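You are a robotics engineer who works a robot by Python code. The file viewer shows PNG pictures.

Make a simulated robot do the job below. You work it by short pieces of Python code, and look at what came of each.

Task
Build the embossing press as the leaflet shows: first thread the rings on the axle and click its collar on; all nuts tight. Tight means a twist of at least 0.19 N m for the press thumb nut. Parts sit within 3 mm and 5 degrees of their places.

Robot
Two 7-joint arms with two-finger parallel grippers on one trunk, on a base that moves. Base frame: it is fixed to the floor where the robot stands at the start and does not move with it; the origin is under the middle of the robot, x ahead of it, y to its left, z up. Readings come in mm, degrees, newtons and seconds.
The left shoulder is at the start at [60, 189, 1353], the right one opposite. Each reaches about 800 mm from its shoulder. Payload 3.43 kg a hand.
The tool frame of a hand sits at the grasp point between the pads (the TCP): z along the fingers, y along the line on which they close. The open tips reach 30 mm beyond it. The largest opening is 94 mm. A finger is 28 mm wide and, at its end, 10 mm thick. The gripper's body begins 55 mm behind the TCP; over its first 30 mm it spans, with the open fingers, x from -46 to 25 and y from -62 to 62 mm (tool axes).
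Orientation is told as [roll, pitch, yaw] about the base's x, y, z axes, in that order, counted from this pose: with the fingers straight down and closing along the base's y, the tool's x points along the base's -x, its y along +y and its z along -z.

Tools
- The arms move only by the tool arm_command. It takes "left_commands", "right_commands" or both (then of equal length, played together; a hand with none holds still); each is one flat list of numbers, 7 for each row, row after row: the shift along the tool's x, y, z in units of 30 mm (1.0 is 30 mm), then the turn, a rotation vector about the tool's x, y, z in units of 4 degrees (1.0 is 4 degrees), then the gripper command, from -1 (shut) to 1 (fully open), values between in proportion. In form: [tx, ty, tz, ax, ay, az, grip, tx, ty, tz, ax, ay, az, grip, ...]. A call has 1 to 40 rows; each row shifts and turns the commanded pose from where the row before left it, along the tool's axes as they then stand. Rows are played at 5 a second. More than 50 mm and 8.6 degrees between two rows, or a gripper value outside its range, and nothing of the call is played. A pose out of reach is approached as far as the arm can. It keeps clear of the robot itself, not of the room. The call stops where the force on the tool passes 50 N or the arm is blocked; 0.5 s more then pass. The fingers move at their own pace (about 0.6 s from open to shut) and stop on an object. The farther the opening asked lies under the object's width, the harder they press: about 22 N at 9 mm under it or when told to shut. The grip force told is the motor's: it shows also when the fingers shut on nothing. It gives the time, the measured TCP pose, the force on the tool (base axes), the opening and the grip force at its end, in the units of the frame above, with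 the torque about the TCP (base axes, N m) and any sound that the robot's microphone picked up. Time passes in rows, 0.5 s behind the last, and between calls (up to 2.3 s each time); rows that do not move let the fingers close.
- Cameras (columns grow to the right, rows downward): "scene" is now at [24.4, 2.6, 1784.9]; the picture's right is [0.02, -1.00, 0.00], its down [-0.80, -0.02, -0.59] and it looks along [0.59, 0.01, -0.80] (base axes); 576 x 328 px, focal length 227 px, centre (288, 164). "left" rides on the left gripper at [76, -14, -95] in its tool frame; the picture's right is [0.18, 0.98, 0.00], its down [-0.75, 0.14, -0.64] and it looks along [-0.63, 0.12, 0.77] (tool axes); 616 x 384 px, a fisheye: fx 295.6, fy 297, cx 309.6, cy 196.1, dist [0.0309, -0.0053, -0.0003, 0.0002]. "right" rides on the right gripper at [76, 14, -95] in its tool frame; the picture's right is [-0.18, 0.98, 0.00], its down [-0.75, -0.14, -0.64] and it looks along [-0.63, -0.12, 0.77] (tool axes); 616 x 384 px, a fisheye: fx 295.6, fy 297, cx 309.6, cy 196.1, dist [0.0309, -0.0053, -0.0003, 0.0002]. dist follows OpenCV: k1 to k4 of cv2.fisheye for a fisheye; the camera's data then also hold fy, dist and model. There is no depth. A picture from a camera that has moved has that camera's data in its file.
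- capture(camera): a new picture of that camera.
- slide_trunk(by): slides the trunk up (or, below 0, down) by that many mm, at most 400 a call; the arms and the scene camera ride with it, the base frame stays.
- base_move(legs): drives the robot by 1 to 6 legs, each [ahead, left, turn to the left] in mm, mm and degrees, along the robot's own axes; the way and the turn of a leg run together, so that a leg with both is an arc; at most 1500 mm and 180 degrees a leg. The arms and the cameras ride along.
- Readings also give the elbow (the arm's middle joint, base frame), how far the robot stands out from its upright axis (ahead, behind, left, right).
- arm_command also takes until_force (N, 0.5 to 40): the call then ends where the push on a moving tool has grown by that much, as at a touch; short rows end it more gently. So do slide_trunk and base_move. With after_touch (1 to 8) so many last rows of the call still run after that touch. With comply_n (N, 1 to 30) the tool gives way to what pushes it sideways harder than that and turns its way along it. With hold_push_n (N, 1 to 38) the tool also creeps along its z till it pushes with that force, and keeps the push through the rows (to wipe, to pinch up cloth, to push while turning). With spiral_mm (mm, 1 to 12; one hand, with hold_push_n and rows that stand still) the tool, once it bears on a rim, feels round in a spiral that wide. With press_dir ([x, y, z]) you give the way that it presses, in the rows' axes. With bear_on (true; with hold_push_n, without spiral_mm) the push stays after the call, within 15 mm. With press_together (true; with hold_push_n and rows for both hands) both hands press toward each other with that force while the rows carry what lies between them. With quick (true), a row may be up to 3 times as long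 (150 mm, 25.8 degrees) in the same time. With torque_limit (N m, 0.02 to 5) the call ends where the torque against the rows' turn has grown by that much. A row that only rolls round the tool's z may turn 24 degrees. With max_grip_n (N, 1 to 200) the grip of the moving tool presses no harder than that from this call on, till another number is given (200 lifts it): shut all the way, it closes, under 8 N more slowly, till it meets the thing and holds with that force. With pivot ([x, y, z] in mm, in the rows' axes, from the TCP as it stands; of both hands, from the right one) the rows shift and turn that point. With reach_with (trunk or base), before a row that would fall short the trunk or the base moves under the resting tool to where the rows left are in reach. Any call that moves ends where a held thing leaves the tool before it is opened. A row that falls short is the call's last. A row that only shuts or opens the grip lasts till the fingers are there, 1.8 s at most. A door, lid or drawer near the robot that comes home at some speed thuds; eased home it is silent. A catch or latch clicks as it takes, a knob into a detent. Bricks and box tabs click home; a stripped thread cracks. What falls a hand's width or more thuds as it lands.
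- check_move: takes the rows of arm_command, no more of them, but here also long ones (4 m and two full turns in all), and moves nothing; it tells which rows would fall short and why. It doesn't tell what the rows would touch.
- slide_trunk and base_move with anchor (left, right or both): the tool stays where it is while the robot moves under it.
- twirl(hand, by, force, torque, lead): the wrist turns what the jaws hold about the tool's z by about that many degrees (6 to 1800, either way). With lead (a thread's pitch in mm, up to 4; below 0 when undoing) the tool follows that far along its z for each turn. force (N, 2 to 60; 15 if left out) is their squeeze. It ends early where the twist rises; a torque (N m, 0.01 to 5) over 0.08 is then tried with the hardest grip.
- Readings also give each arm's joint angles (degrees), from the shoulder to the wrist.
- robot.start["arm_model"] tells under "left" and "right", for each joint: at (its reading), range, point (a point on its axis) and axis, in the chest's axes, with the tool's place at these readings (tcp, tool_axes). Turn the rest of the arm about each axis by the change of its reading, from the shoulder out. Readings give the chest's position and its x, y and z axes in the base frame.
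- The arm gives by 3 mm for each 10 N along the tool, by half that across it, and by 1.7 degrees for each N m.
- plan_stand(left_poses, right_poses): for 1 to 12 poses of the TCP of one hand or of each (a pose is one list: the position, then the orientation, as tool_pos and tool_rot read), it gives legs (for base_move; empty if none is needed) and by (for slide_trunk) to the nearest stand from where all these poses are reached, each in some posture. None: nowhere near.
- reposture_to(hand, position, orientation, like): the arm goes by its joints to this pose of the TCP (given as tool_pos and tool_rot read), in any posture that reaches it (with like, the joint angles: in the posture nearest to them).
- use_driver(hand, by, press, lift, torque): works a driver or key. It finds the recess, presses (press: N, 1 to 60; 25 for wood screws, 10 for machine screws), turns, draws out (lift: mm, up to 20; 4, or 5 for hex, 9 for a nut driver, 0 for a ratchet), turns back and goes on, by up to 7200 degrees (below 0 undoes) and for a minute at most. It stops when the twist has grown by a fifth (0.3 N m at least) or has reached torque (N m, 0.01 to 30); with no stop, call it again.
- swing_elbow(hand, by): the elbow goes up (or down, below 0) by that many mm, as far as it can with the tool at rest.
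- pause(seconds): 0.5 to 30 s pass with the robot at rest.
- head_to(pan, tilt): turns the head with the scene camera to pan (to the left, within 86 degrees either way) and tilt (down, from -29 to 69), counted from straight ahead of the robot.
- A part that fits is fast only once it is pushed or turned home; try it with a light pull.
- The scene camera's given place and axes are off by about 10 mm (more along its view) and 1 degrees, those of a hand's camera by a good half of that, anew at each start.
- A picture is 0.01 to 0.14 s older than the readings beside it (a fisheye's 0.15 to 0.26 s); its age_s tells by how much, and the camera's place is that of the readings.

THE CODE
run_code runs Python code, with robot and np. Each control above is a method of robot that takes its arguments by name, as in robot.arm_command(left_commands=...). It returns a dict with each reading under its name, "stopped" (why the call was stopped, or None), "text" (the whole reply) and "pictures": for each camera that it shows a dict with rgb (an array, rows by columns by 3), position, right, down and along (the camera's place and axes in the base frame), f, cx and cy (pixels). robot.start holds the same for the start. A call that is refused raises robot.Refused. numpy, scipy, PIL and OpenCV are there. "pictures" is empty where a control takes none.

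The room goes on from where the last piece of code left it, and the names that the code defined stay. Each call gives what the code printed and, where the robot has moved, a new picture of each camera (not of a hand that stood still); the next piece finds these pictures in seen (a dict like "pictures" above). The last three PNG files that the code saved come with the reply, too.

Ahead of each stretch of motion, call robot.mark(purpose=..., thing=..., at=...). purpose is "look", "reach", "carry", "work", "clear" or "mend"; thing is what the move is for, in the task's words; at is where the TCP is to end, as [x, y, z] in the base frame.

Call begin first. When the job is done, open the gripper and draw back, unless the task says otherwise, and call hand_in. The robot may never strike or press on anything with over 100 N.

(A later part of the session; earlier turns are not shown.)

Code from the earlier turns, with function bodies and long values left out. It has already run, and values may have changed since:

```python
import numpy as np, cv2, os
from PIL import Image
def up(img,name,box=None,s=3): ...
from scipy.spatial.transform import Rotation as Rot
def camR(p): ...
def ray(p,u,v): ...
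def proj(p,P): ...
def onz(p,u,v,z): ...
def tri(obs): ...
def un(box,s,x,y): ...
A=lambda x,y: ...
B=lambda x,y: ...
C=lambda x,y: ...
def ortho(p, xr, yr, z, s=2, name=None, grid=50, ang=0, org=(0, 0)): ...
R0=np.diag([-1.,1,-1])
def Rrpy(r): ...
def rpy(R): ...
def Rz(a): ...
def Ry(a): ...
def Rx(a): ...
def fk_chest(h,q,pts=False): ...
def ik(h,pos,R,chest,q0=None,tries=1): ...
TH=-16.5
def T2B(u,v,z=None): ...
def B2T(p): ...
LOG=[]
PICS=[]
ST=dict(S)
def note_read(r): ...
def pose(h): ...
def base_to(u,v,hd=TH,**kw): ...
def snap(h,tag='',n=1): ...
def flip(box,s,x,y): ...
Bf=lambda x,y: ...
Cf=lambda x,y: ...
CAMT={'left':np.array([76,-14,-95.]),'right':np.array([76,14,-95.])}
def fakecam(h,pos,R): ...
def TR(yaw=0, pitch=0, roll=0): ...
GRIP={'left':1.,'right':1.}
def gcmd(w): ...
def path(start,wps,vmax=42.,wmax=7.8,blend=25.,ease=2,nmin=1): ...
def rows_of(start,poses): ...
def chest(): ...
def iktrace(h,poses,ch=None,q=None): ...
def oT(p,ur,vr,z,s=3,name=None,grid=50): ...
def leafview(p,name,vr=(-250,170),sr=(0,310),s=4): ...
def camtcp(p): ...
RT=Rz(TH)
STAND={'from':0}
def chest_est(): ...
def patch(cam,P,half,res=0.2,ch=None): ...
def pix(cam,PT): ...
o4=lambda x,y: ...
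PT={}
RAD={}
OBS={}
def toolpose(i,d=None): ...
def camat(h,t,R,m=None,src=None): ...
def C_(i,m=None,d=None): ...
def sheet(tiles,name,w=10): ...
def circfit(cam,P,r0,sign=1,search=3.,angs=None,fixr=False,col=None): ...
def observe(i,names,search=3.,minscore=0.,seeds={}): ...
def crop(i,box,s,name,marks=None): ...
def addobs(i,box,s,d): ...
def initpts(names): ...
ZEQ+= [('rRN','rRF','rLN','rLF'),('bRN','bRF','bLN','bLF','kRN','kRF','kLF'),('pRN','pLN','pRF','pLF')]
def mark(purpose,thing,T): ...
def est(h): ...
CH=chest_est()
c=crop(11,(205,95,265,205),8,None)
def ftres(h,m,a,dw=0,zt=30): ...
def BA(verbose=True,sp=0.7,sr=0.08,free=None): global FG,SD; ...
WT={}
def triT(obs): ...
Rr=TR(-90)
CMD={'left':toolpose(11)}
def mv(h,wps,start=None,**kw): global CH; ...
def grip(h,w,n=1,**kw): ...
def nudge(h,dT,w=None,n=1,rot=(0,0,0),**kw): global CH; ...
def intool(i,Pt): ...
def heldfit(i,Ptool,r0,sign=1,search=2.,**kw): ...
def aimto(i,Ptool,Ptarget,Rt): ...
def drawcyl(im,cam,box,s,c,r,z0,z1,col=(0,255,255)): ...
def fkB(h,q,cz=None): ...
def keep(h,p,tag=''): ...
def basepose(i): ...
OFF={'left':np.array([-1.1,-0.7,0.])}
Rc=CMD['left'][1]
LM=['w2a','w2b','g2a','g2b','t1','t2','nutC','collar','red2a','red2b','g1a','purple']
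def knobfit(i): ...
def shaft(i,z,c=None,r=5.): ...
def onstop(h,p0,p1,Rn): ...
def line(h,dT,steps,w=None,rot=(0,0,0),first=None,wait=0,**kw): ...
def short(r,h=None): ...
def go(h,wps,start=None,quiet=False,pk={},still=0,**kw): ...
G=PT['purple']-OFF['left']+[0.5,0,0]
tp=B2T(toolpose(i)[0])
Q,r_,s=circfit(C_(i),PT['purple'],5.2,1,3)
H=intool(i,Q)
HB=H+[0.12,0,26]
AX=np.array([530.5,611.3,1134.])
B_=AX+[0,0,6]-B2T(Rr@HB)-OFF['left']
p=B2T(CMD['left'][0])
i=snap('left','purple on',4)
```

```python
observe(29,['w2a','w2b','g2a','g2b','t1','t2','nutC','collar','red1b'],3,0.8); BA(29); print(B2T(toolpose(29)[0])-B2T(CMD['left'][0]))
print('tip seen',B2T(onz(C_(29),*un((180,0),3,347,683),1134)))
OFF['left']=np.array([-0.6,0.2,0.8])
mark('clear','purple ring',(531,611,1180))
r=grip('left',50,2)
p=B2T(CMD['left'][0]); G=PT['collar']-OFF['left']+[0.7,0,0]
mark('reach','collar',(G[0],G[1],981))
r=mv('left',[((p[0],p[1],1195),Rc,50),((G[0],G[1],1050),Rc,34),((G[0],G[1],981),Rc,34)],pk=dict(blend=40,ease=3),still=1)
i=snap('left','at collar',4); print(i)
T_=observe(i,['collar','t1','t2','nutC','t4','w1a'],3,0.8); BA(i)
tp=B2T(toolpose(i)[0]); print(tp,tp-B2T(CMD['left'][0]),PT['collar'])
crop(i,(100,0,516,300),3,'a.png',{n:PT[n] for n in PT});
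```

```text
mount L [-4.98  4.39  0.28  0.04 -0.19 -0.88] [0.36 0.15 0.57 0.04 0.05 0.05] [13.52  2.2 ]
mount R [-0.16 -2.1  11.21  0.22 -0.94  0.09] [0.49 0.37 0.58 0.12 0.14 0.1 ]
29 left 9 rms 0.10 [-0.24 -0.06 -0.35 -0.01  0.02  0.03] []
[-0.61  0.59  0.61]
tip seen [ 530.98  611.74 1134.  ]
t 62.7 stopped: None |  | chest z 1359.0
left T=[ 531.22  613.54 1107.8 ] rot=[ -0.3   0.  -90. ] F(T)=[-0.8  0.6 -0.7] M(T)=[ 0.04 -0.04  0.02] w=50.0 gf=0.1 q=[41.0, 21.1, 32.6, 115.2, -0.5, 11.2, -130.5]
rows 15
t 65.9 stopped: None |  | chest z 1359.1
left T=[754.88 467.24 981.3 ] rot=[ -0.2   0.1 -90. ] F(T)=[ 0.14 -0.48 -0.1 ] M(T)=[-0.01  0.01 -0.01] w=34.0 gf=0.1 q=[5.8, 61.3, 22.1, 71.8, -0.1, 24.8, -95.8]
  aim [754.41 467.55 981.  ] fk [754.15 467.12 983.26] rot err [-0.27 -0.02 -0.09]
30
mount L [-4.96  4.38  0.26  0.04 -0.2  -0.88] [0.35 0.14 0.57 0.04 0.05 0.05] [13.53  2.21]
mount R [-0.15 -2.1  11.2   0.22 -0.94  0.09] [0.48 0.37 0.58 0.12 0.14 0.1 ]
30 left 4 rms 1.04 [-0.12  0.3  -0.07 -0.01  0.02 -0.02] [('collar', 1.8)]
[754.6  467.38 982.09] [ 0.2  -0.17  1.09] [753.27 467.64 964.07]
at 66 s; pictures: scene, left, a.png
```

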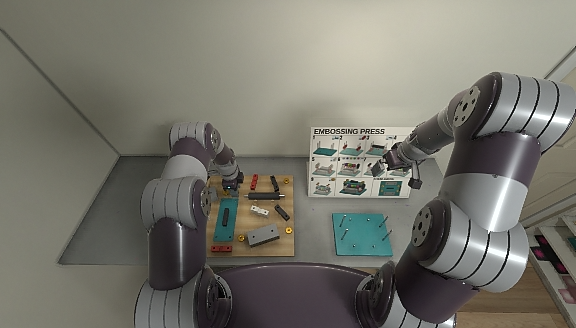

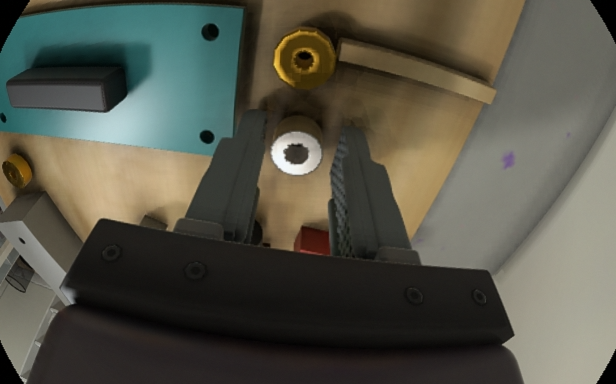

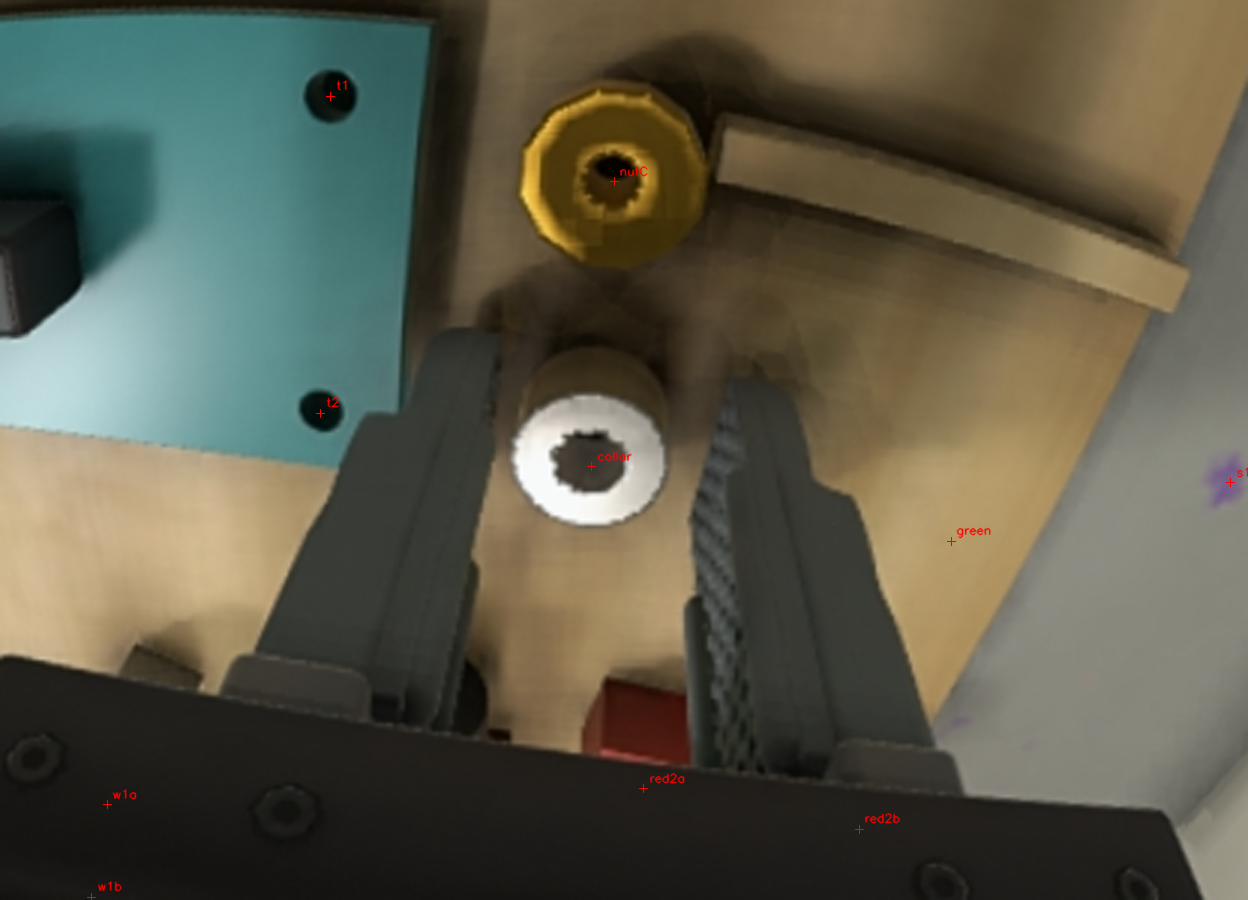

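```python
OBS.pop((30,'collar'),None); WT['collar']=0.3; BA(30)
for z in (963,964,965): print(z,circfit(C_(30),np.r_[PT['collar'][:2],z],11,-1,2),circfit(C_(22),np.r_[PT['collar'][:2],z],11,-1,2),circfit(C_(11),np.r_[PT['collar'][:2],z],11,-1,2,angs=np.r_[-30:210:4]))
r=nudge('left',(-1.0,0.3,-0.5),0,still=2)
i=snap('left','hold collar',4); observe(i,['t1','t2','t4'],3); BA(i)
Q,r_,s=circfit(C_(i),PT['collar'],11,-1,3); H=intool(i,Q); print(i,Q,r_,H,B2T(toolpose(i)[0]))
crop(i,(230,80,380,210),7,'a.png');
```

```text
mount L [-4.96  4.4   0.23  0.05 -0.19 -0.87] [0.35 0.15 0.57 0.04 0.05 0.05] [13.53  2.22]
mount R [-0.18 -2.1  11.16  0.22 -0.93  0.09] [0.49 0.37 0.58 0.12 0.14 0.1 ]
30 left 3 rms 0.15 [ 0.13  0.43  0.7  -0.    0.01 -0.02] []
963 (array([753.18, 467.25, 963.  ]), np.float64(11.459424820114375), np.float64(3.941022247356465)) (array([753.36, 467.82, 963.  ]), np.float64(11.398806315486684), np.float64(1.5244695911063435)) (array([753.26, 467.05, 963.  ]), np.float64(11.672192850365203), np.float64(3.3904669959443114))
964 (array([753.1 , 467.86, 964.  ]), np.float64(11.349165302155514), np.float64(3.9495441754706166)) (array([752.33, 468.07, 964.  ]), np.float64(11.29742994677294), np.float64(1.527171207343581)) (array([753.27, 467.81, 964.  ]), np.float64(11.603277541976956), np.float64(3.397249618844528))
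965 (array([753.05, 468.49, 965.  ]), np.float64(11.258126794100674), np.float64(3.9586456148276254)) (array([751.36, 468.28, 965.  ]), np.float64(11.215519191290506), np.float64(1.5316069822069223)) (array([753.33, 468.63, 965.  ]), np.float64(11.522733876959467), np.float64(3.404192493258319))
t 66.6 stopped: None |  | chest z 1359.1
left T=[753.74 467.94 981.2 ] rot=[ -0.2   0.1 -90. ] F(T)=[-0.37 -0.53 -0.1 ] M(T)=[-0.01  0.04 -0.03] w=22.5 gf=22.1 q=[5.9, 61.3, 22.2, 71.9, -0.2, 24.7, -95.9]
  aim [753.41 467.85 980.5 ] fk [752.91 467.91 982.47] rot err [-0.24  0.08 -0.18]
mount L [-4.95  4.42  0.21  0.05 -0.19 -0.86] [0.35 0.14 0.57 0.04 0.05 0.05] [13.53  2.23]
mount R [-0.18 -2.09 11.14  0.22 -0.92  0.09] [0.48 0.37 0.58 0.12 0.14 0.1 ]
31 left 2 rms 0.03 [ 0.77  0.29 -0.24 -0.   -0.01 -0.01] []
31 [754.12 468.6  964.19] 11.252480647131076 [ 0.58 -0.05 16.88] [754.22 467.99 981.07]
at 67 s; pictures: scene, left, a.png
```

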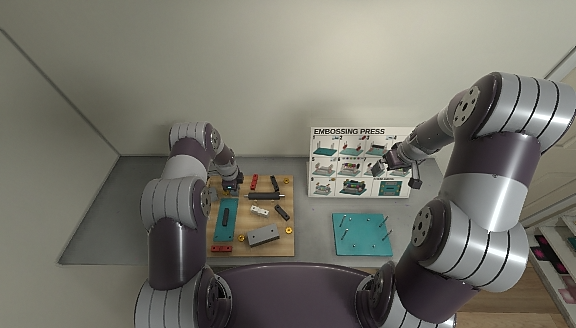

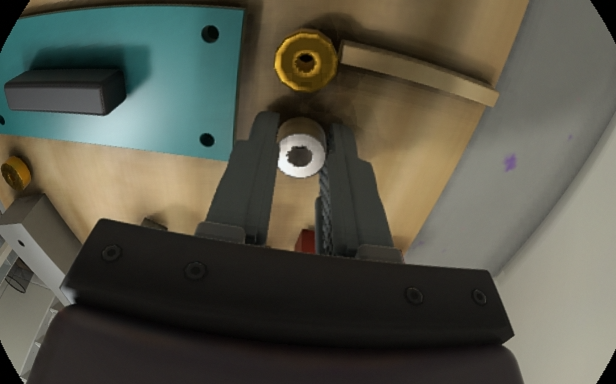

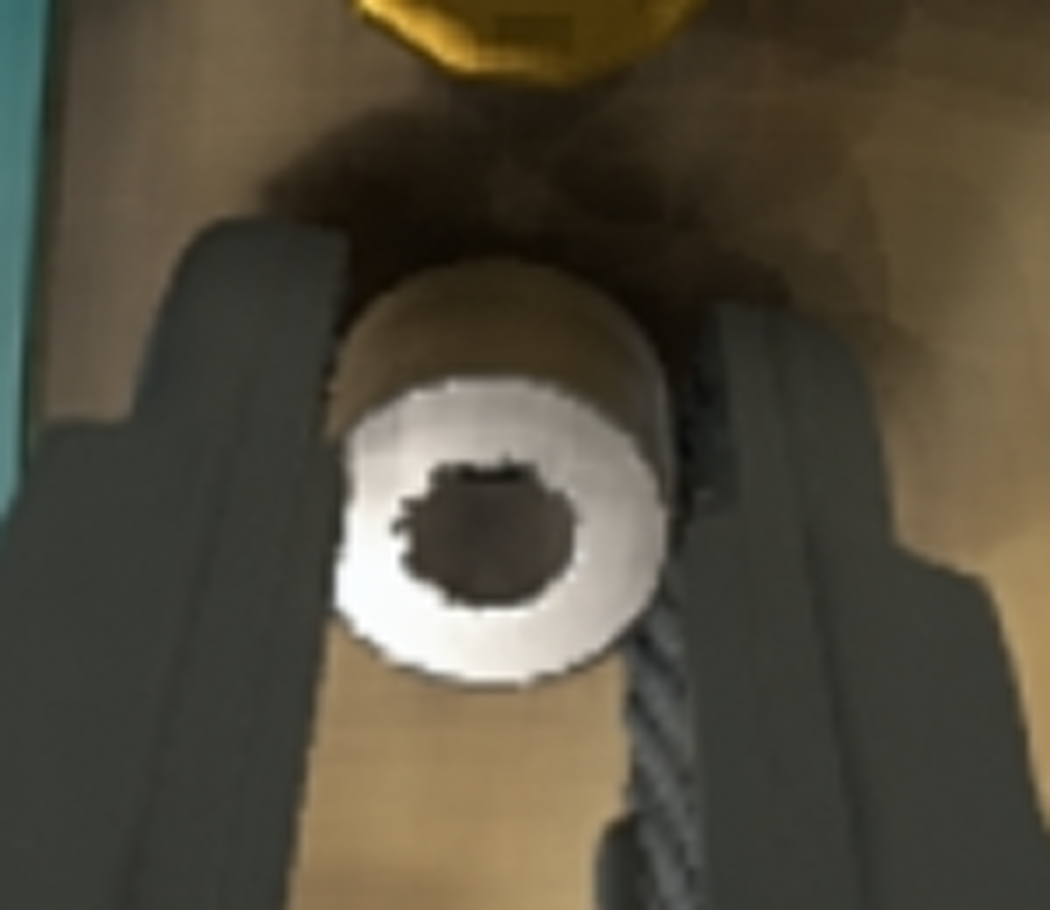

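```python
H=heldfit(i,[0.4,0,17.2],11.3,-1)[0]; HB=H+[0.07,0,15.8]; print(H)
AX=np.array([530.8,611.5,1134.]); OFF['left']=np.array([-0.6,0.,0.6])
B_=AX+[0,0,6]-B2T(Rr@HB)-OFF['left']; print(B_)
mark('carry','collar',(AX[0],AX[1],1128))
p=B2T(CMD['left'][0])
r=mv('left',[((p[0],p[1],1060),Rc),((B_[0]+35,B_[1]-25,B_[2]+18),Rc),(B_,Rc)],pk=dict(blend=30,ease=3),still=3)
i=snap('left','collar over tip',4); print(i,heldfit(i,H,11.3,-1))
LM.remove('collar'); observe(i,LM,3,0.8); BA(i)
print('purple on axle',circfit(C_(i),PT['afl']+[0,0,104],18,0,3,angs=np.r_[-130:-65:3,65:130:3],col=[0,-1,1]))
print(B2T(toolpose(i)[0]),B2T(toolpose(i)[0])-B2T(CMD['left'][0]),intool(i,AX),HB)
box=np.array((240,10,380,200)); im=crop(i,box,6,None)
drawcyl(im,C_(i),box,6,AX,18,1094.7,1094.7); drawcyl(im,C_(i),box,6,AX,5,1094.7,1110); Image.fromarray(im).save('a.png')
```

```text
[ 0.37 -0.06 17.2 ]
[ 531.46  611.06 1172.4 ]
rows 16
t 69.9 stopped: None |  | chest z 1358.9
left T=[ 531.49  612.27 1171.9 ] rot=[ -0.3   0.1 -90.1] F(T)=[ 0.33  0.31 -0.1 ] M(T)=[-0.02  0.01  0.02] w=22.5 gf=22.0 q=[40.7, 10.4, 29.2, 118.2, -0.3, 22.3, -130.5]
  aim [ 531.46  611.06 1172.4 ] fk [ 530.66  611.47 1173.21] rot err [-0.29  0.12 -0.07]
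32 (array([ 0.2 , -0.13, 17.2 ]), np.float64(11.267376332054724), np.float64(2.5807543985092805))
mount L [-4.96  4.42  0.22  0.05 -0.19 -0.86] [0.35 0.14 0.57 0.04 0.05 0.05] [13.53  2.22]
mount R [-0.18 -2.09 11.15  0.22 -0.92  0.1 ] [0.48 0.37 0.58 0.12 0.14 0.1 ]
32 left 10 rms 0.11 [-0.18  0.03 -0.04 -0.01  0.    0.01] []
purple on axle (array([ 530.68,  612.59, 1094.71]), np.float64(18.119922279771757), np.float64(2.012933755900134))
[ 531.04  611.69 1172.03] [-0.42  0.63 -0.37] [-0.23 -0.09 38.03] [ 0.44 -0.06 33.  ]
at 70 s; pictures: scene, left, a.png
```

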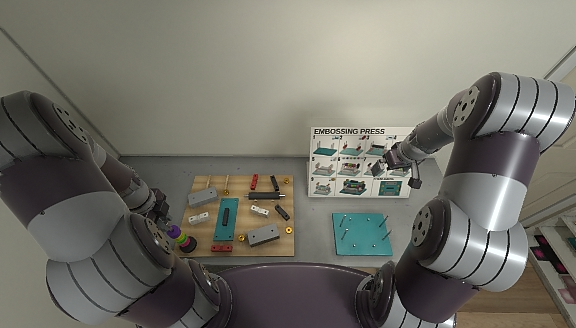

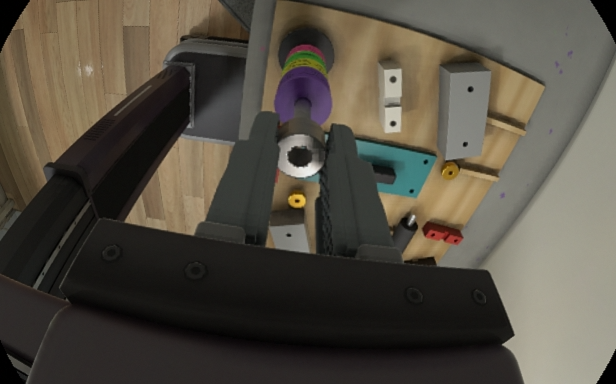

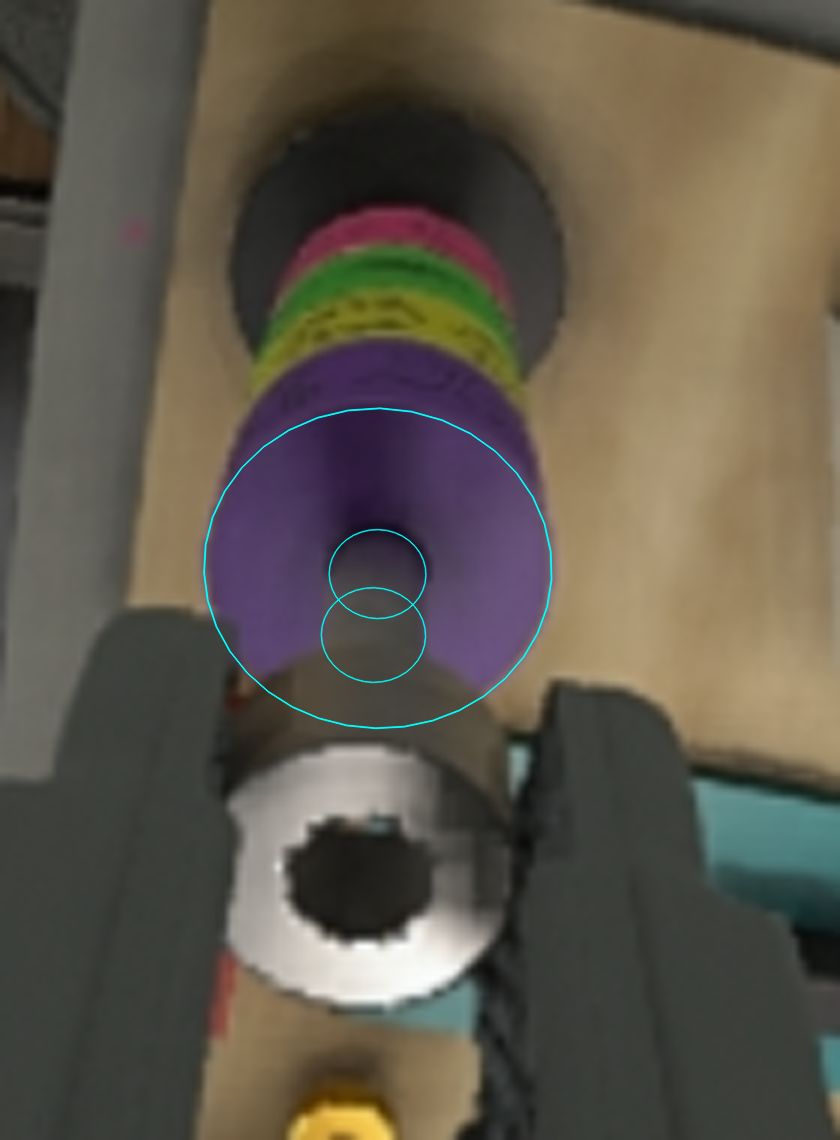

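```python
r=line('left',(0,0,-46),[1.5,2,2,2,2.5,3,4]+[4]*5+[3,2,2,2],first=(0,0.1,0),until_force=4)
i=snap('left','collar on',4); print(i,heldfit(i,H,11.3,-1))
observe(i,['w2a','w2b','g2a','g2b','t1','t2','nutC'],3,0.8); BA(i); print(B2T(toolpose(i)[0]))
crop(i,(200,30,420,260),4,'a.png');
```

```text
t 73.8 stopped: stopped in row 16 (left hand): the force on the tool changed by as much as was asked; the commanded pose now lies on the row's line, as far along as the tool got | heard: snap | chest z 1358.8
left T=[ 532.76  612.22 1129.9 ] rot=[ -0.3   0.  -90. ] F(T)=[ 0.1   0.03 -0.8 ] M(T)=[-0.   -0.02 -0.01] w=22.5 gf=21.7 q=[40.7, 16.4, 33.1, 115.5, -0.3, 15.0, -130.5]
  aim [ 531.46  611.16 1126.4 ] cmd [ 531.46  611.16 1129.94] fk [ 531.51  612.06 1130.81] rot err [-0.26  0.02 -0.08]
33 (array([ 0.31, -0.17, 17.2 ]), np.float64(11.358847345560834), np.float64(1.3134915200434731))
mount L [-4.98  4.44  0.26  0.05 -0.19 -0.86] [0.35 0.14 0.56 0.04 0.05 0.05] [13.53  2.2 ]
mount R [-0.2  -2.09 11.18  0.22 -0.92  0.1 ] [0.48 0.37 0.58 0.12 0.14 0.1 ]
33 left 7 rms 0.13 [-0.41 -0.32 -0.36  0.01  0.05 -0.02] []
[ 531.42  612.02 1129.44]
at 74 s; pictures: scene, left, a.png
```

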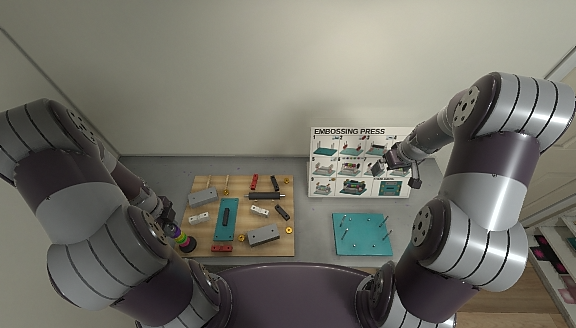

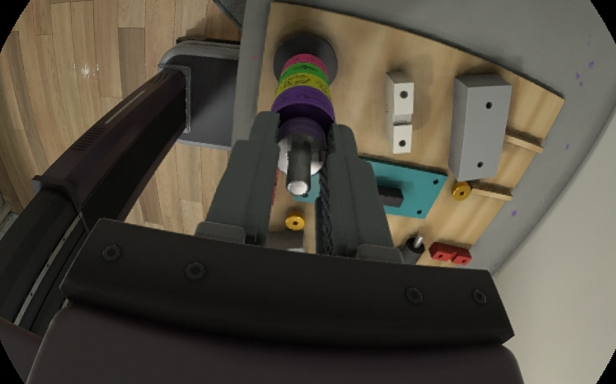

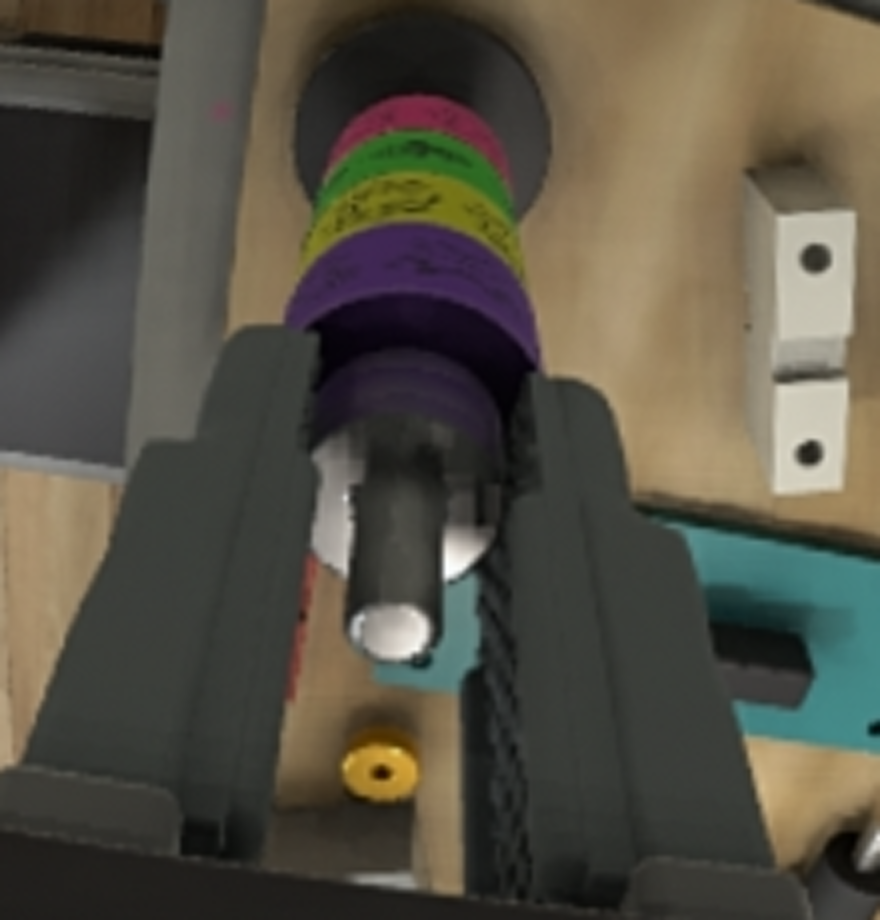

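```python
def Rside(az,el,camup=True):
    z=np.array([np.cos(np.radians(el))*np.cos(np.radians(az)),np.cos(np.radians(el))*np.sin(np.radians(az)),-np.sin(np.radians(el))])
    x=np.array([0,0,1.])-z*z[2]; x/=np.linalg.norm(x); x=x if camup else -x
    return RT@np.c_[x,np.cross(z,x),z]
for az in (70,90,110):
  for el in (0,15,30):
    for cu in (True,False):
        R_=Rside(az,el,cu); tcp=T2B(531,611,1043)-R_[:,2]*15
        e,q=ik('left',tcp,R_,chest(),[0,40,30,100,60*(1 if cu else -1),-60,-90 if cu else 90],tries=6); print(az,el,cu,round(e,1),q.round(0))
```

```text
70 0 True 0.0 [  -7.   80.   39.   98.   80.  -98. -144.]
70 0 False 0.0 [ -7.  79.  41.  96.  80. -97.  35.]
70 15 True 0.0 [  -4.   68.   41.  109.   69.  -87. -144.]
70 15 False 0.0 [ -4.  68.  41. 109.  69. -88.  36.]
70 30 True 0.0 [   4.   56.   41.  118.   54.  -78. -147.]
70 30 False 0.0 [  4.  58.  39. 120.  54. -79.  34.]
90 0 True 0.0 [  -8.   79.   30.   94.   98.  -87. -157.]
90 0 False 0.0 [ -8.  79.  30.  94.  98. -87.  23.]
90 15 True 0.0 [  -6.   68.   31.  105.   89.  -74. -155.]
90 15 False 0.0 [ -6.  69.  28. 107.  89. -74.  25.]
90 30 True 0.0 [  -1.   57.   31.  115.   78.  -62. -154.]
90 30 False 0.0 [ -1.  61.  26. 118.  77. -63.  28.]
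110 0 True 0.0 [  -4.   81.   21.   87.  113.  -86. -172.]
110 0 False 0.0 [ -4.  81.  23.  86. 113. -86.   8.]
110 15 True 0.0 [  -2.   72.   19.  100.  109.  -71. -169.]
110 15 False 0.0 [ -2.  71.  21.  98. 109. -71.  10.]
110 30 True 0.0 [   2.   60.   22.  108.  102.  -57. -168.]
110 30 False 0.0 [  2.  62.  18. 111. 101. -57.  13.]
at 74 s; pictures: none, as the robot has not moved
```

```python
mark('work','collar',(531.4,612,1132.5))
r=nudge('left',(0,0,3.5),n=2,still=3)
i=snap('left','collar pull',4); observe(i,['w2a','w2b','g2a','g2b','t1','t2','nutC'],3,0.8); BA(i); print(B2T(toolpose(i)[0]),heldfit(i,H,11.3,-1))
a=crop(33,(250,20,360,210),5,None); b=crop(i,(250,20,360,210),5,None); Image.fromarray(np.hstack([a,b])).save('a.png')
```

```text
t 74.9 stopped: None |  | chest z 1358.9
left T=[ 531.23  612.08 1132.  ] rot=[ -0.3   0.  -90. ] F(T)=[ 0.06 -0.19 -3.2 ] M(T)=[ 0.   -0.01  0.05] w=22.5 gf=21.7 q=[40.7, 15.8, 33.0, 115.9, -0.4, 15.3, -130.4]
  aim [ 531.46  611.16 1133.44] fk [ 530.56  611.41 1133.66] rot err [-0.24  0.04 -0.08]
mount L [-4.98  4.45  0.29  0.05 -0.19 -0.85] [0.35 0.14 0.56 0.04 0.05 0.05] [13.53  2.18]
mount R [-0.22 -2.09 11.19  0.22 -0.92  0.1 ] [0.48 0.37 0.57 0.12 0.14 0.1 ]
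34 left 7 rms 0.12 [-0.49 -0.23  0.1  -0.03 -0.   -0.02] []
[ 530.81  611.37 1132.54] (array([ 0.33, -0.17, 17.2 ]), np.float64(11.364500778110234), np.float64(1.2918957514091038))
at 75 s; pictures: scene, left, a.png
```

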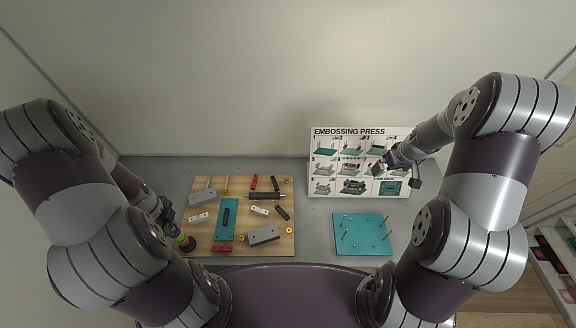

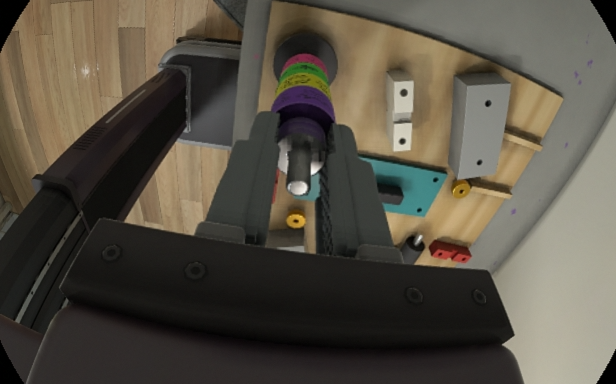

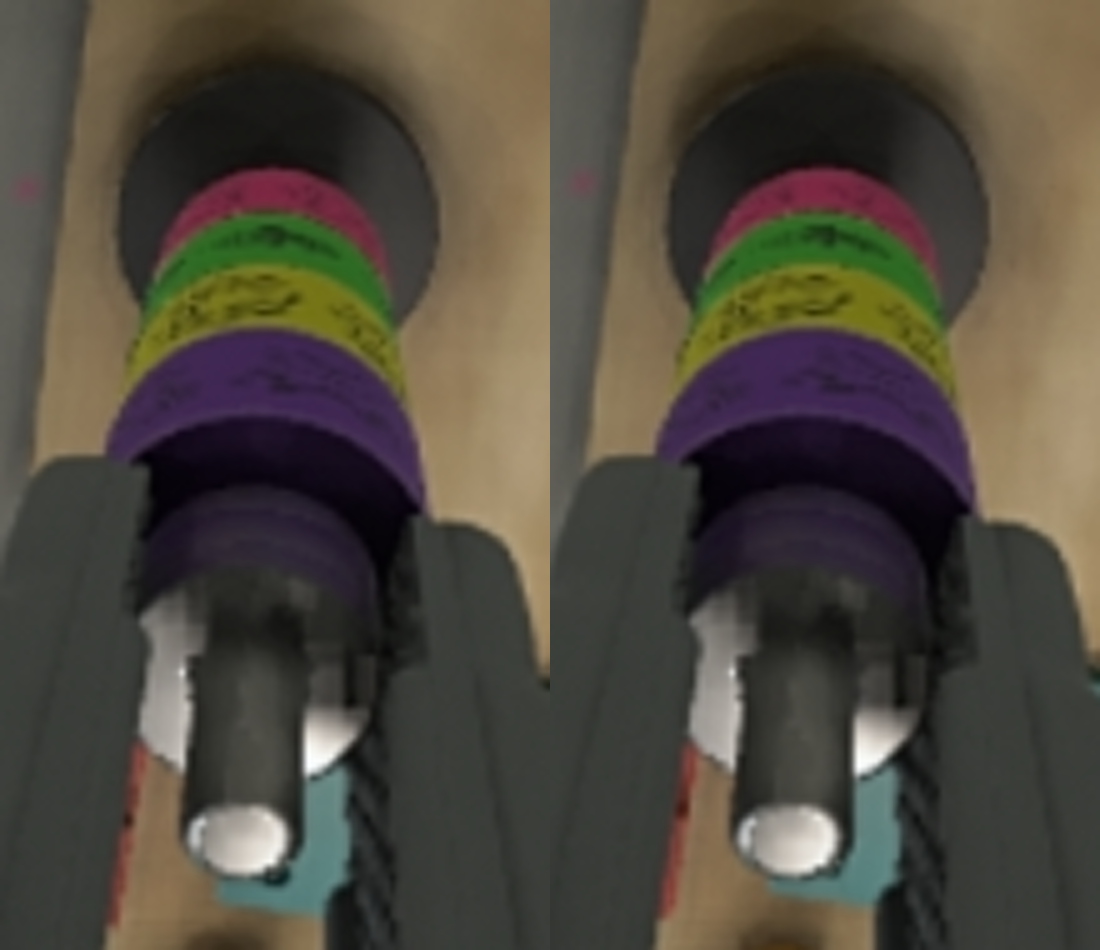

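```python
r=nudge('left',(0,0,-3.9),n=2,still=1)
mark('clear','collar',(531,611,1195))
r=grip('left',40,2)
p=B2T(CMD['left'][0])
r=mv('left',[((p[0],p[1],1195),Rc,40)],pk=dict(ease=1))
i=snap('left','axle done',4); observe(i,LM,3,0.8); BA(i)
crop(i,(200,0,420,200),4,'a.png')
ch=np.r_[T2B(254,141),1359,TH]
for n,t,yaw in [('red2',(800,395,986),-8),('red1',(516,485,986),-90),('rodsR hi',(578,-101,1110),0),('rodsR lo',(578,-101,995),0),('capR',(578,-101,1110),-90),('nutRF',(603,-101,1090),-60),('far pins',(628,-26,1040),-90),('grey2',(720,595,995),-70),('nutD',(807,255,985),0),('grey1',(564,338,995),-70),('nutA',(586,245,985),0),('nutB',(556,420,985),0),('top',(578,-26,1120),-90)]:
    e,q=ik('left',T2B(*t),TR(yaw),ch,tries=3); print(n,round(e,1),q.round(0))
for az in (75,90):
  for el in (0,15):
    R_=Rside(az,el); e,q=ik('left',T2B(531,611,1043)-R_[:,2]*15,R_,ch,[0,70,30,100,80,-80,-150],tries=6); print(az,el,round(e,1),q.round(0))
Rpk=Rz(TH+90)@Ry(-20)@Rz(10.6)@R0; ppk=T2B(570,-400,1160)-Rpk@CAMT['right']
print(B2T(ppk),ik('right',ppk,Rpk,ch,ST['right_joint angles']))
for n in ('rLN','rLF','rRN','bRF','pLN','pRN','pLF','pRF'): print(n,PT[n],SD[n])
```

```text
t 75.6 stopped: None |  | chest z 1359.0
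left T=[ 531.4   612.24 1130.7 ] rot=[  0.   0. -90.] F(T)=[-0.37  0.2  -1.  ] M(T)=[ 0.   -0.05 -0.01] w=22.5 gf=21.8 q=[40.8, 16.2, 33.3, 115.7, -0.1, 14.7, -130.8]
  aim [ 531.46  611.16 1129.54] fk [ 530.56  611.71 1130.81] rot err [-0.23 -0.09 -0.09]
t 76.4 stopped: None |  | chest z 1358.9
left T=[ 531.56  612.39 1130.9 ] rot=[ -0.1   0.  -90. ] F(T)=[-0.25 -0.91 -0.3 ] M(T)=[ 0.02  0.03 -0.02] w=39.7 gf=0.0 q=[40.8, 16.2, 33.2, 115.7, -0.3, 14.8, -130.6]
rows 3
t 77.5 stopped: None |  | chest z 1358.9
left T=[ 532.47  612.14 1193.9 ] rot=[ -0.1   0.  -90. ] F(T)=[0.65 0.61 0.3 ] M(T)=[ 0.02 -0.   -0.01] w=39.7 gf=0.1 q=[40.6, 7.3, 27.1, 119.0, -0.2, 26.5, -130.5]
  aim [ 531.46  611.16 1195.  ] fk [ 531.47  611.43 1196.73] rot err [-0.18 -0.05 -0.07]
mount L [-5.    4.47  0.31  0.06 -0.19 -0.84] [0.35 0.14 0.56 0.04 0.05 0.05] [13.53  2.17]
mount R [-0.23 -2.09 11.2   0.22 -0.92  0.1 ] [0.48 0.37 0.57 0.12 0.14 0.1 ]
35 left 10 rms 0.15 [-0.47 -0.74 -0.31  0.02  0.02 -0.06] []
red2 0.0 [  8.  76.   2.  70.   0.  33. -16.]
red1 0.0 [ 37.  24.  69.  87. -62.   0. -65.]
rodsR hi 0.0 [-58.  60.  -0.  76.   0.  44.  58.]
rodsR lo 0.0 [-58.  77.   0.  66.   0.  36.  58.]
capR 0.0 [-58.  60.  -0.  76.   0.  44. -32.]
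nutRF 0.0 [-56.  66.  -1.  70.   0.  45.  -4.]
far pins 0.0 [-48.  64.   4.  80.   0.  32. -42.]
grey2 0.0 [  33.   73.    3.   72.   -0.   32. -103.]
nutD 0.0 [-9. 77.  1. 67.  0. 35.  9.]
grey1 0.0 [  2.  45.  33. 114.  -0. -12. -72.]
nutA 0.0 [-17.  50.  28. 109.  -0.  -7.  17.]
nutB 0.0 [ 20.  47.  32. 112.   0. -11. -20.]
top 0.0 [-53.  48.   6.  93.   0.  33. -37.]
75 0 0.0 [  23.   80.   35.   97.   56. -109. -154.]
75 15 0.0 [  25.   68.   35.  108.   48.  -96. -156.]
90 0 0.0 [  16.   79.   29.   94.   75.  -96. -159.]
90 15 0.0 [  18.   68.   30.  104.   68.  -83. -159.]
[ 569.78 -294.89 1097.16] (np.float64(0.00041631234769776176), array([  50.93,   43.42,   17.42,   94.79,   18.82,   41.71, -167.52]))
rLN [ 553.71   47.78 1049.15] [0.74 0.69 1.11]
rLF [ 603.78   47.13 1049.09] [0.86 0.73 1.12]
rRN [ 551.9  -102.75 1049.16] [0.9  1.23 1.13]
bRF [ 601.31 -101.7   956.1 ] [1.   1.21 1.27]
pLN [527.69   8.7  968.93] [0.77 0.8  1.24]
pRN [526.65 -60.9  968.92] [0.82 0.98 1.24]
pLF [627.29   7.33 968.91] [0.93 0.83 1.24]
pRF [625.98 -61.58 968.91] [0.98 1.01 1.25]
at 77 s; pictures: scene, left, a.png
```

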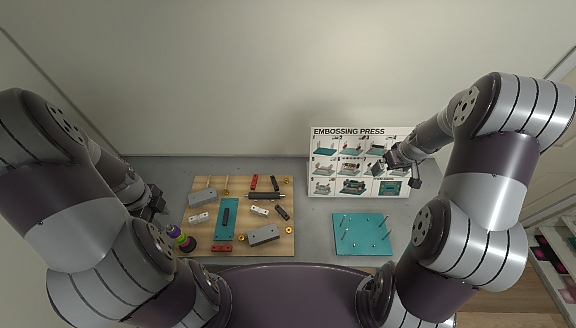

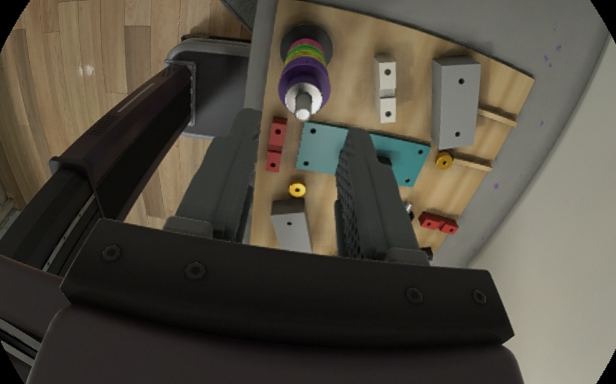

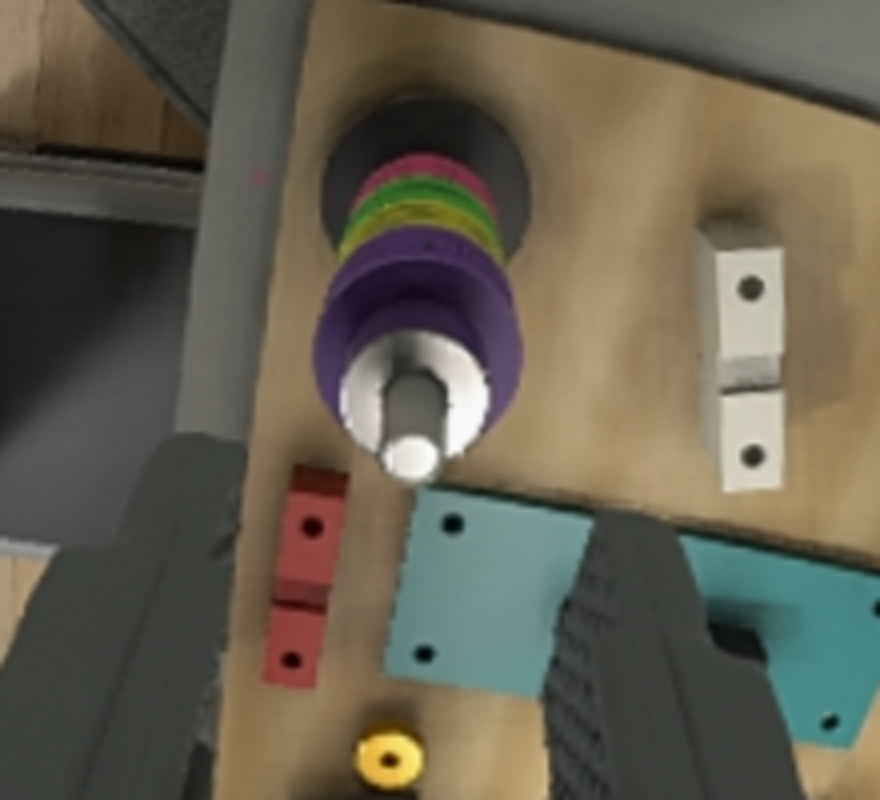

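```python
observe(35,['red1a','red1b','t3','t4','nutB'],2,0.8); BA(False)
for i,p in enumerate(PICS):
    if p['cam']!='scene': basepose(i)
def blockpose(a,b):
    c=(PT[a]+PT[b])/2; d=PT[b]-PT[a]; return c,np.degrees(np.arctan2(d[1],d[0])),np.hypot(d[0],d[1])
for a in ('red1','red2','w1','w2','c1','g1','g2'): print(a,*blockpose(a+'a',a+'b'))
c,yaw,_=blockpose('red2a','red2b')
mark('reach','red block',(c[0],c[1],986))
CH0=CH; STAND['from']=len(LOG)
r=base_to(250,140); short(r); CH=chest_est(); print(B2T(r['robot x, y, heading'][:2]),r['robot x, y, heading'][2],B2T(CH[0]),B2T(CH0[0]))
# the commanded poses ride along with the base
def ride(p,R): 
    M=CH[1]@CH0[1].T; q=CH[0]+M@(p-CH0[0]); q[2]=p[2]; return q,M@R
CMD['left']=ride(*CMD['left']); CMD['right']=est('right')
i=snap('left','stand3',4); observe(i,['t1','t2','t3','t4','g1a','g1b','red1a','red1b','red2a','red2b','w2b','g2b','nutB','w1a'],3,1.2); BA(i)
print(B2T(toolpose(i)[0]),B2T(CMD['left'][0]),rpy(toolpose(i)[1]),rpy(CMD['left'][1]))
crop(i,(100,0,516,300),3,'a.png',{n:PT[n] for n in PT});
```

```text
Traceback (most recent call last):
  File "code51", line 4, in <module>
    if p['cam']!='scene': basepose(i)
                          ~~~~~~~~^^^
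  File "code32", line 12, in basepose
    a,Ra=camtcp(p); b,Rb=p['tp'],p['tR']; c,Rc=fkB(p['cam'],p['q'],p['cz'])
                                                                   ~^^^^^^
KeyError: 'cz'
at 77 s; pictures: none, as the robot has not moved
```

```python
for i,p in enumerate(PICS):
    if p['cam']!='scene': p.setdefault('cz',1352.7); basepose(i)
def blockpose(a,b):
    c=(PT[a]+PT[b])/2; d=PT[b]-PT[a]; return c,np.degrees(np.arctan2(d[1],d[0])),np.hypot(d[0],d[1])
for a in ('red1','red2','w1','w2','c1','g1','g2'): print(a,*blockpose(a+'a',a+'b'))
c,yaw,_=blockpose('red2a','red2b')
mark('reach','red block',(c[0],c[1],986))
CH0=CH; STAND['from']=len(LOG)
r=base_to(250,140); short(r); CH=chest_est(); print(B2T(r['robot x, y, heading'][:2]),r['robot x, y, heading'][2],B2T(CH[0]),B2T(CH0[0]))
def ride(p,R): 
    M=CH[1]@CH0[1].T; q=CH[0]+M@(p-CH0[0]); q[2]=p[2]; return q,M@R
CMD['left']=ride(*CMD['left']); CMD['right']=est('right')
i=snap('left','stand3',4); T_=observe(i,['t1','t2','t3','t4','g1a','g1b','red1a','red1b','red2a','red2b','w2b','g2b','nutB','w1a'],3,1.2); sheet(T_,'b.png',7)
crop(i,(100,0,516,300),3,'a.png',{n:PT[n] for n in PT});
```

```text
red1 [515.71 484.78 967.7 ] -89.96421626924771 50.0964442598776
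red2 [800.8  394.62 967.7 ] -7.159875053704617 50.0345355562429
w1 [656.41 357.6  981.99] -110.54647112789448 49.77429402371044
w2 [627.12 589.87 982.03] -70.94028499670362 49.955233514092086
c1 [656.59 271.11 968.77] -137.74216853554103 49.868645672343455
g1 [563.43 337.49 981.05] -71.4905058725725 69.91492577922067
g2 [720.51 596.39 981.  ] -67.93827344282624 69.91284561178013
t 79.2 stopped: None |  | chest z 1358.5
left T=[ 532.64  517.91 1195.7 ] rot=[ -0.1   0.1 -90.1] F(T)=[-0.42  0.71  0.1 ] M(T)=[ 0.02  0.02 -0.03] w=39.7 gf=0.0 q=[40.6, 7.3, 27.1, 119.0, -0.2, 26.5, -130.5]
right T=[ 704.5  -184.82 1198.1 ] rot=[ -3.  -15.7  10.4] F(T)=[-0.24  0.45  0.8 ] M(T)=[-0.02  0.02  0.  ] w=94.1 gf=0.1 q=[21.8, 20.7, 19.9, 106.7, 18.2, 18.6, -48.3]
[250.23 140.04   0.  ] -16.4 [ 253.08  138.17 1352.5 ] [ 252.48  233.22 1353.75]
at 79 s; pictures: scene, right, left, b.png, a.png
```

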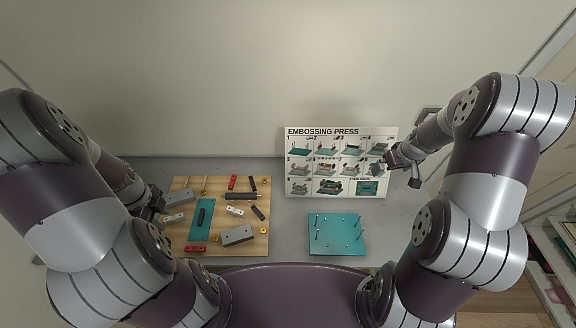

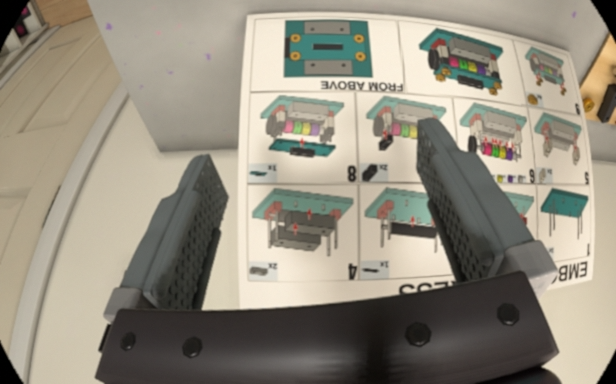

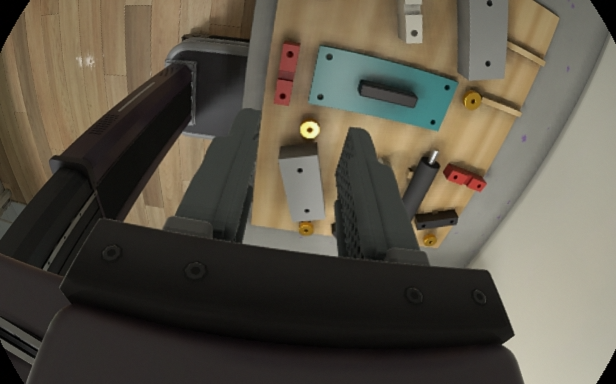

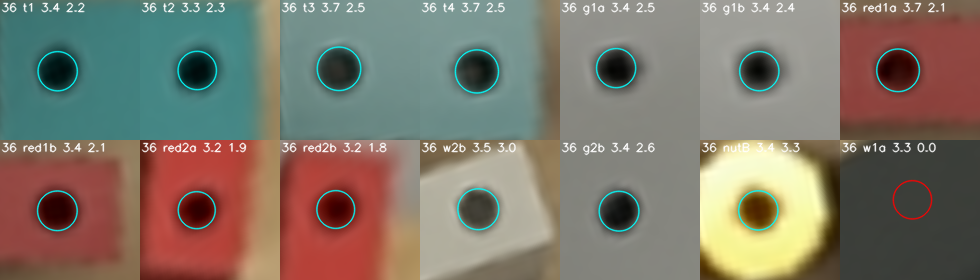

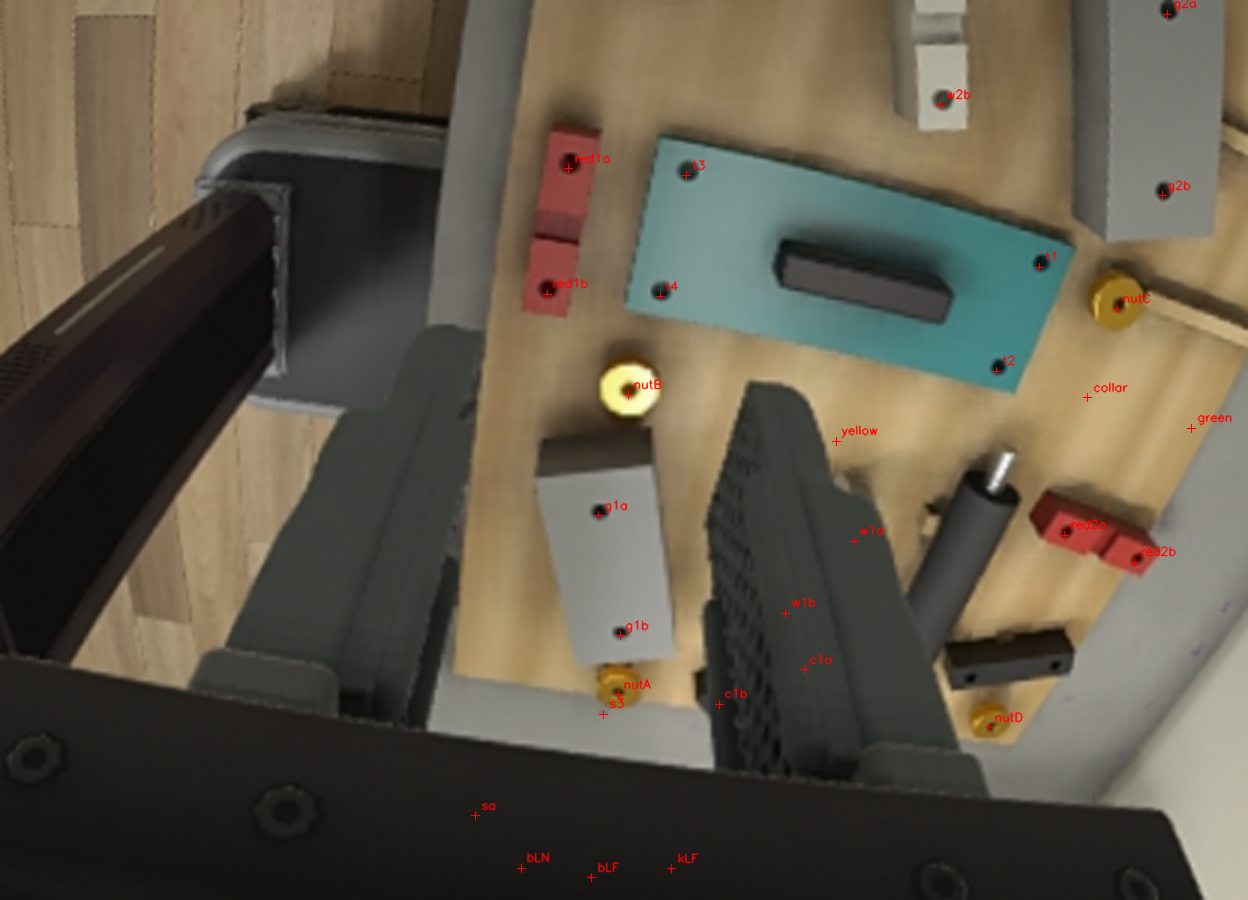

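```python
PT['c2a']=B2T(onz(C_(36),*un((100,0),3,970,678),968.8)); PT['c2b']=B2T(onz(C_(36),*un((100,0),3,1055,665),968.8)); RAD['c2a']=RAD['c2b']=3.3
observe(36,['c2a','c2b','nutD','nutC'],2); observe(4,['c2a','c2b'],3); ZEQ[1]=('c1a','c1b','c2a','c2b'); BA(36)
print(B2T(toolpose(36)[0]),B2T(CMD['left'][0]),rpy(toolpose(36)[1]),rpy(CMD['left'][1]),blockpose('c2a','c2b'))
RC=Rr.T@Rc   # small standing correction of the commanded orientation
print(np.degrees(RT.T@Rot.from_matrix(Rc@Rr.T).as_rotvec()))
ROFF=Rot.from_rotvec(RT@np.radians([0.27,0.03,0.05])).as_matrix()
def TC(yaw,pitch=0,roll=0): return ROFF@TR(yaw,pitch,roll)
def mv2(L,R_,still=0,pk={}):
    P={}
    for h,wps in (('left',L),('right',R_)):
        W=[];g=GRIP[h]
        for w in wps:
            g=g if len(w)<3 else gcmd(w[2]); W.append((T2B(*w[0]),w[1],g))
        P[h]=(CMD[h]+(GRIP[h],),W)
    n=max(len(path(*P[h],**pk)) for h in P); kw={}
    for h in P:
        ps=path(*P[h],**pk); 
        if len(ps)<n: ps=path(*P[h],nmin=n,**pk)
        ps+=[ps[-1]]*(n-len(ps)+still); kw[h+'_commands']=rows_of(P[h][0],ps)
    print(robot.check_move(**kw)['text'])
    r=note_read(robot.arm_command(**kw)); short(r)
    for h in P:
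        GRIP[h]=P[h][1][-1][2]; CMD[h]=P[h][1][-1][:2] if r['stopped'] is None else est(h)
    return r
Rpk=Rz(TH+75)@Ry(-20)@Rz(10.6)@R0; ppk=B2T(T2B(485,-385,1160)-Rpk@CAMT['right']); print(ppk,ik('right',T2B(*ppk),Rpk,chest(),ST['right_joint angles']))
c,yaw,_=blockpose('red2a','red2b'); OFF['left']=np.array([-0.5,0.3,1.0]); OFF['right']=np.zeros(3)
G=np.r_[c[:2],985.5]-OFF['left']
r=mv2([((G[0],G[1],1055),TC(yaw),32),(G,TC(yaw),32)],[(ppk,Rpk)],still=1,pk=dict(blend=40,ease=3))
CH=chest_est()
i=snap('left','at red2',4); j=snap('right','park',4); print(i,j)
crop(i,(100,0,516,300),3,'a.png',{n:PT[n] for n in PT});
```

```text
mount L [-5.04  4.51  0.38  0.06 -0.19 -0.83] [0.34 0.14 0.56 0.04 0.04 0.05] [13.52  2.12]
mount R [-0.27 -2.07 11.25  0.22 -0.91  0.11] [0.48 0.37 0.57 0.12 0.14 0.1 ]
36 left 17 rms 0.18 [-0.01 -1.72  0.13 -0.05  0.02 -0.03] []
[ 532.56  515.18 1195.91] [ 532.14  516.2  1195.  ] [  -0.08    0.09 -106.59] [  -0.05    0.36 -106.47] (array([792.75, 305.57, 968.85]), np.float64(20.55431754247807), np.float64(50.15548059978283))
[0.32 0.07 0.04]
[ 511.99 -283.41 1097.16] (np.float64(0.0032032910023703184), array([  58.9 ,   29.11,   34.68,   98.38,   25.6 ,   34.68, -167.68]))
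every row is in reach
t 83.0 stopped: None |  | chest z 1359.7
left T=[802.77 393.61 985.3 ] rot=[ 0.   0.3 -7.2] F(T)=[ 0.65 -0.43  0.3 ] M(T)=[ 0.01 -0.01 -0.03] w=31.8 gf=0.1 q=[7.7, 69.3, 16.6, 58.5, 0.0, 35.6, -15.0]
right T=[ 511.22 -284.73 1096.  ] rot=[ -3.8 -20.   86.2] F(T)=[-0.27 -0.5   0.3 ] M(T)=[-0.01 -0.02  0.02] w=94.1 gf=0.0 q=[59.3, 22.6, 46.8, 89.3, 23.8, 38.1, -165.7]
37 38
at 83 s; pictures: scene, right, left, a.png
```

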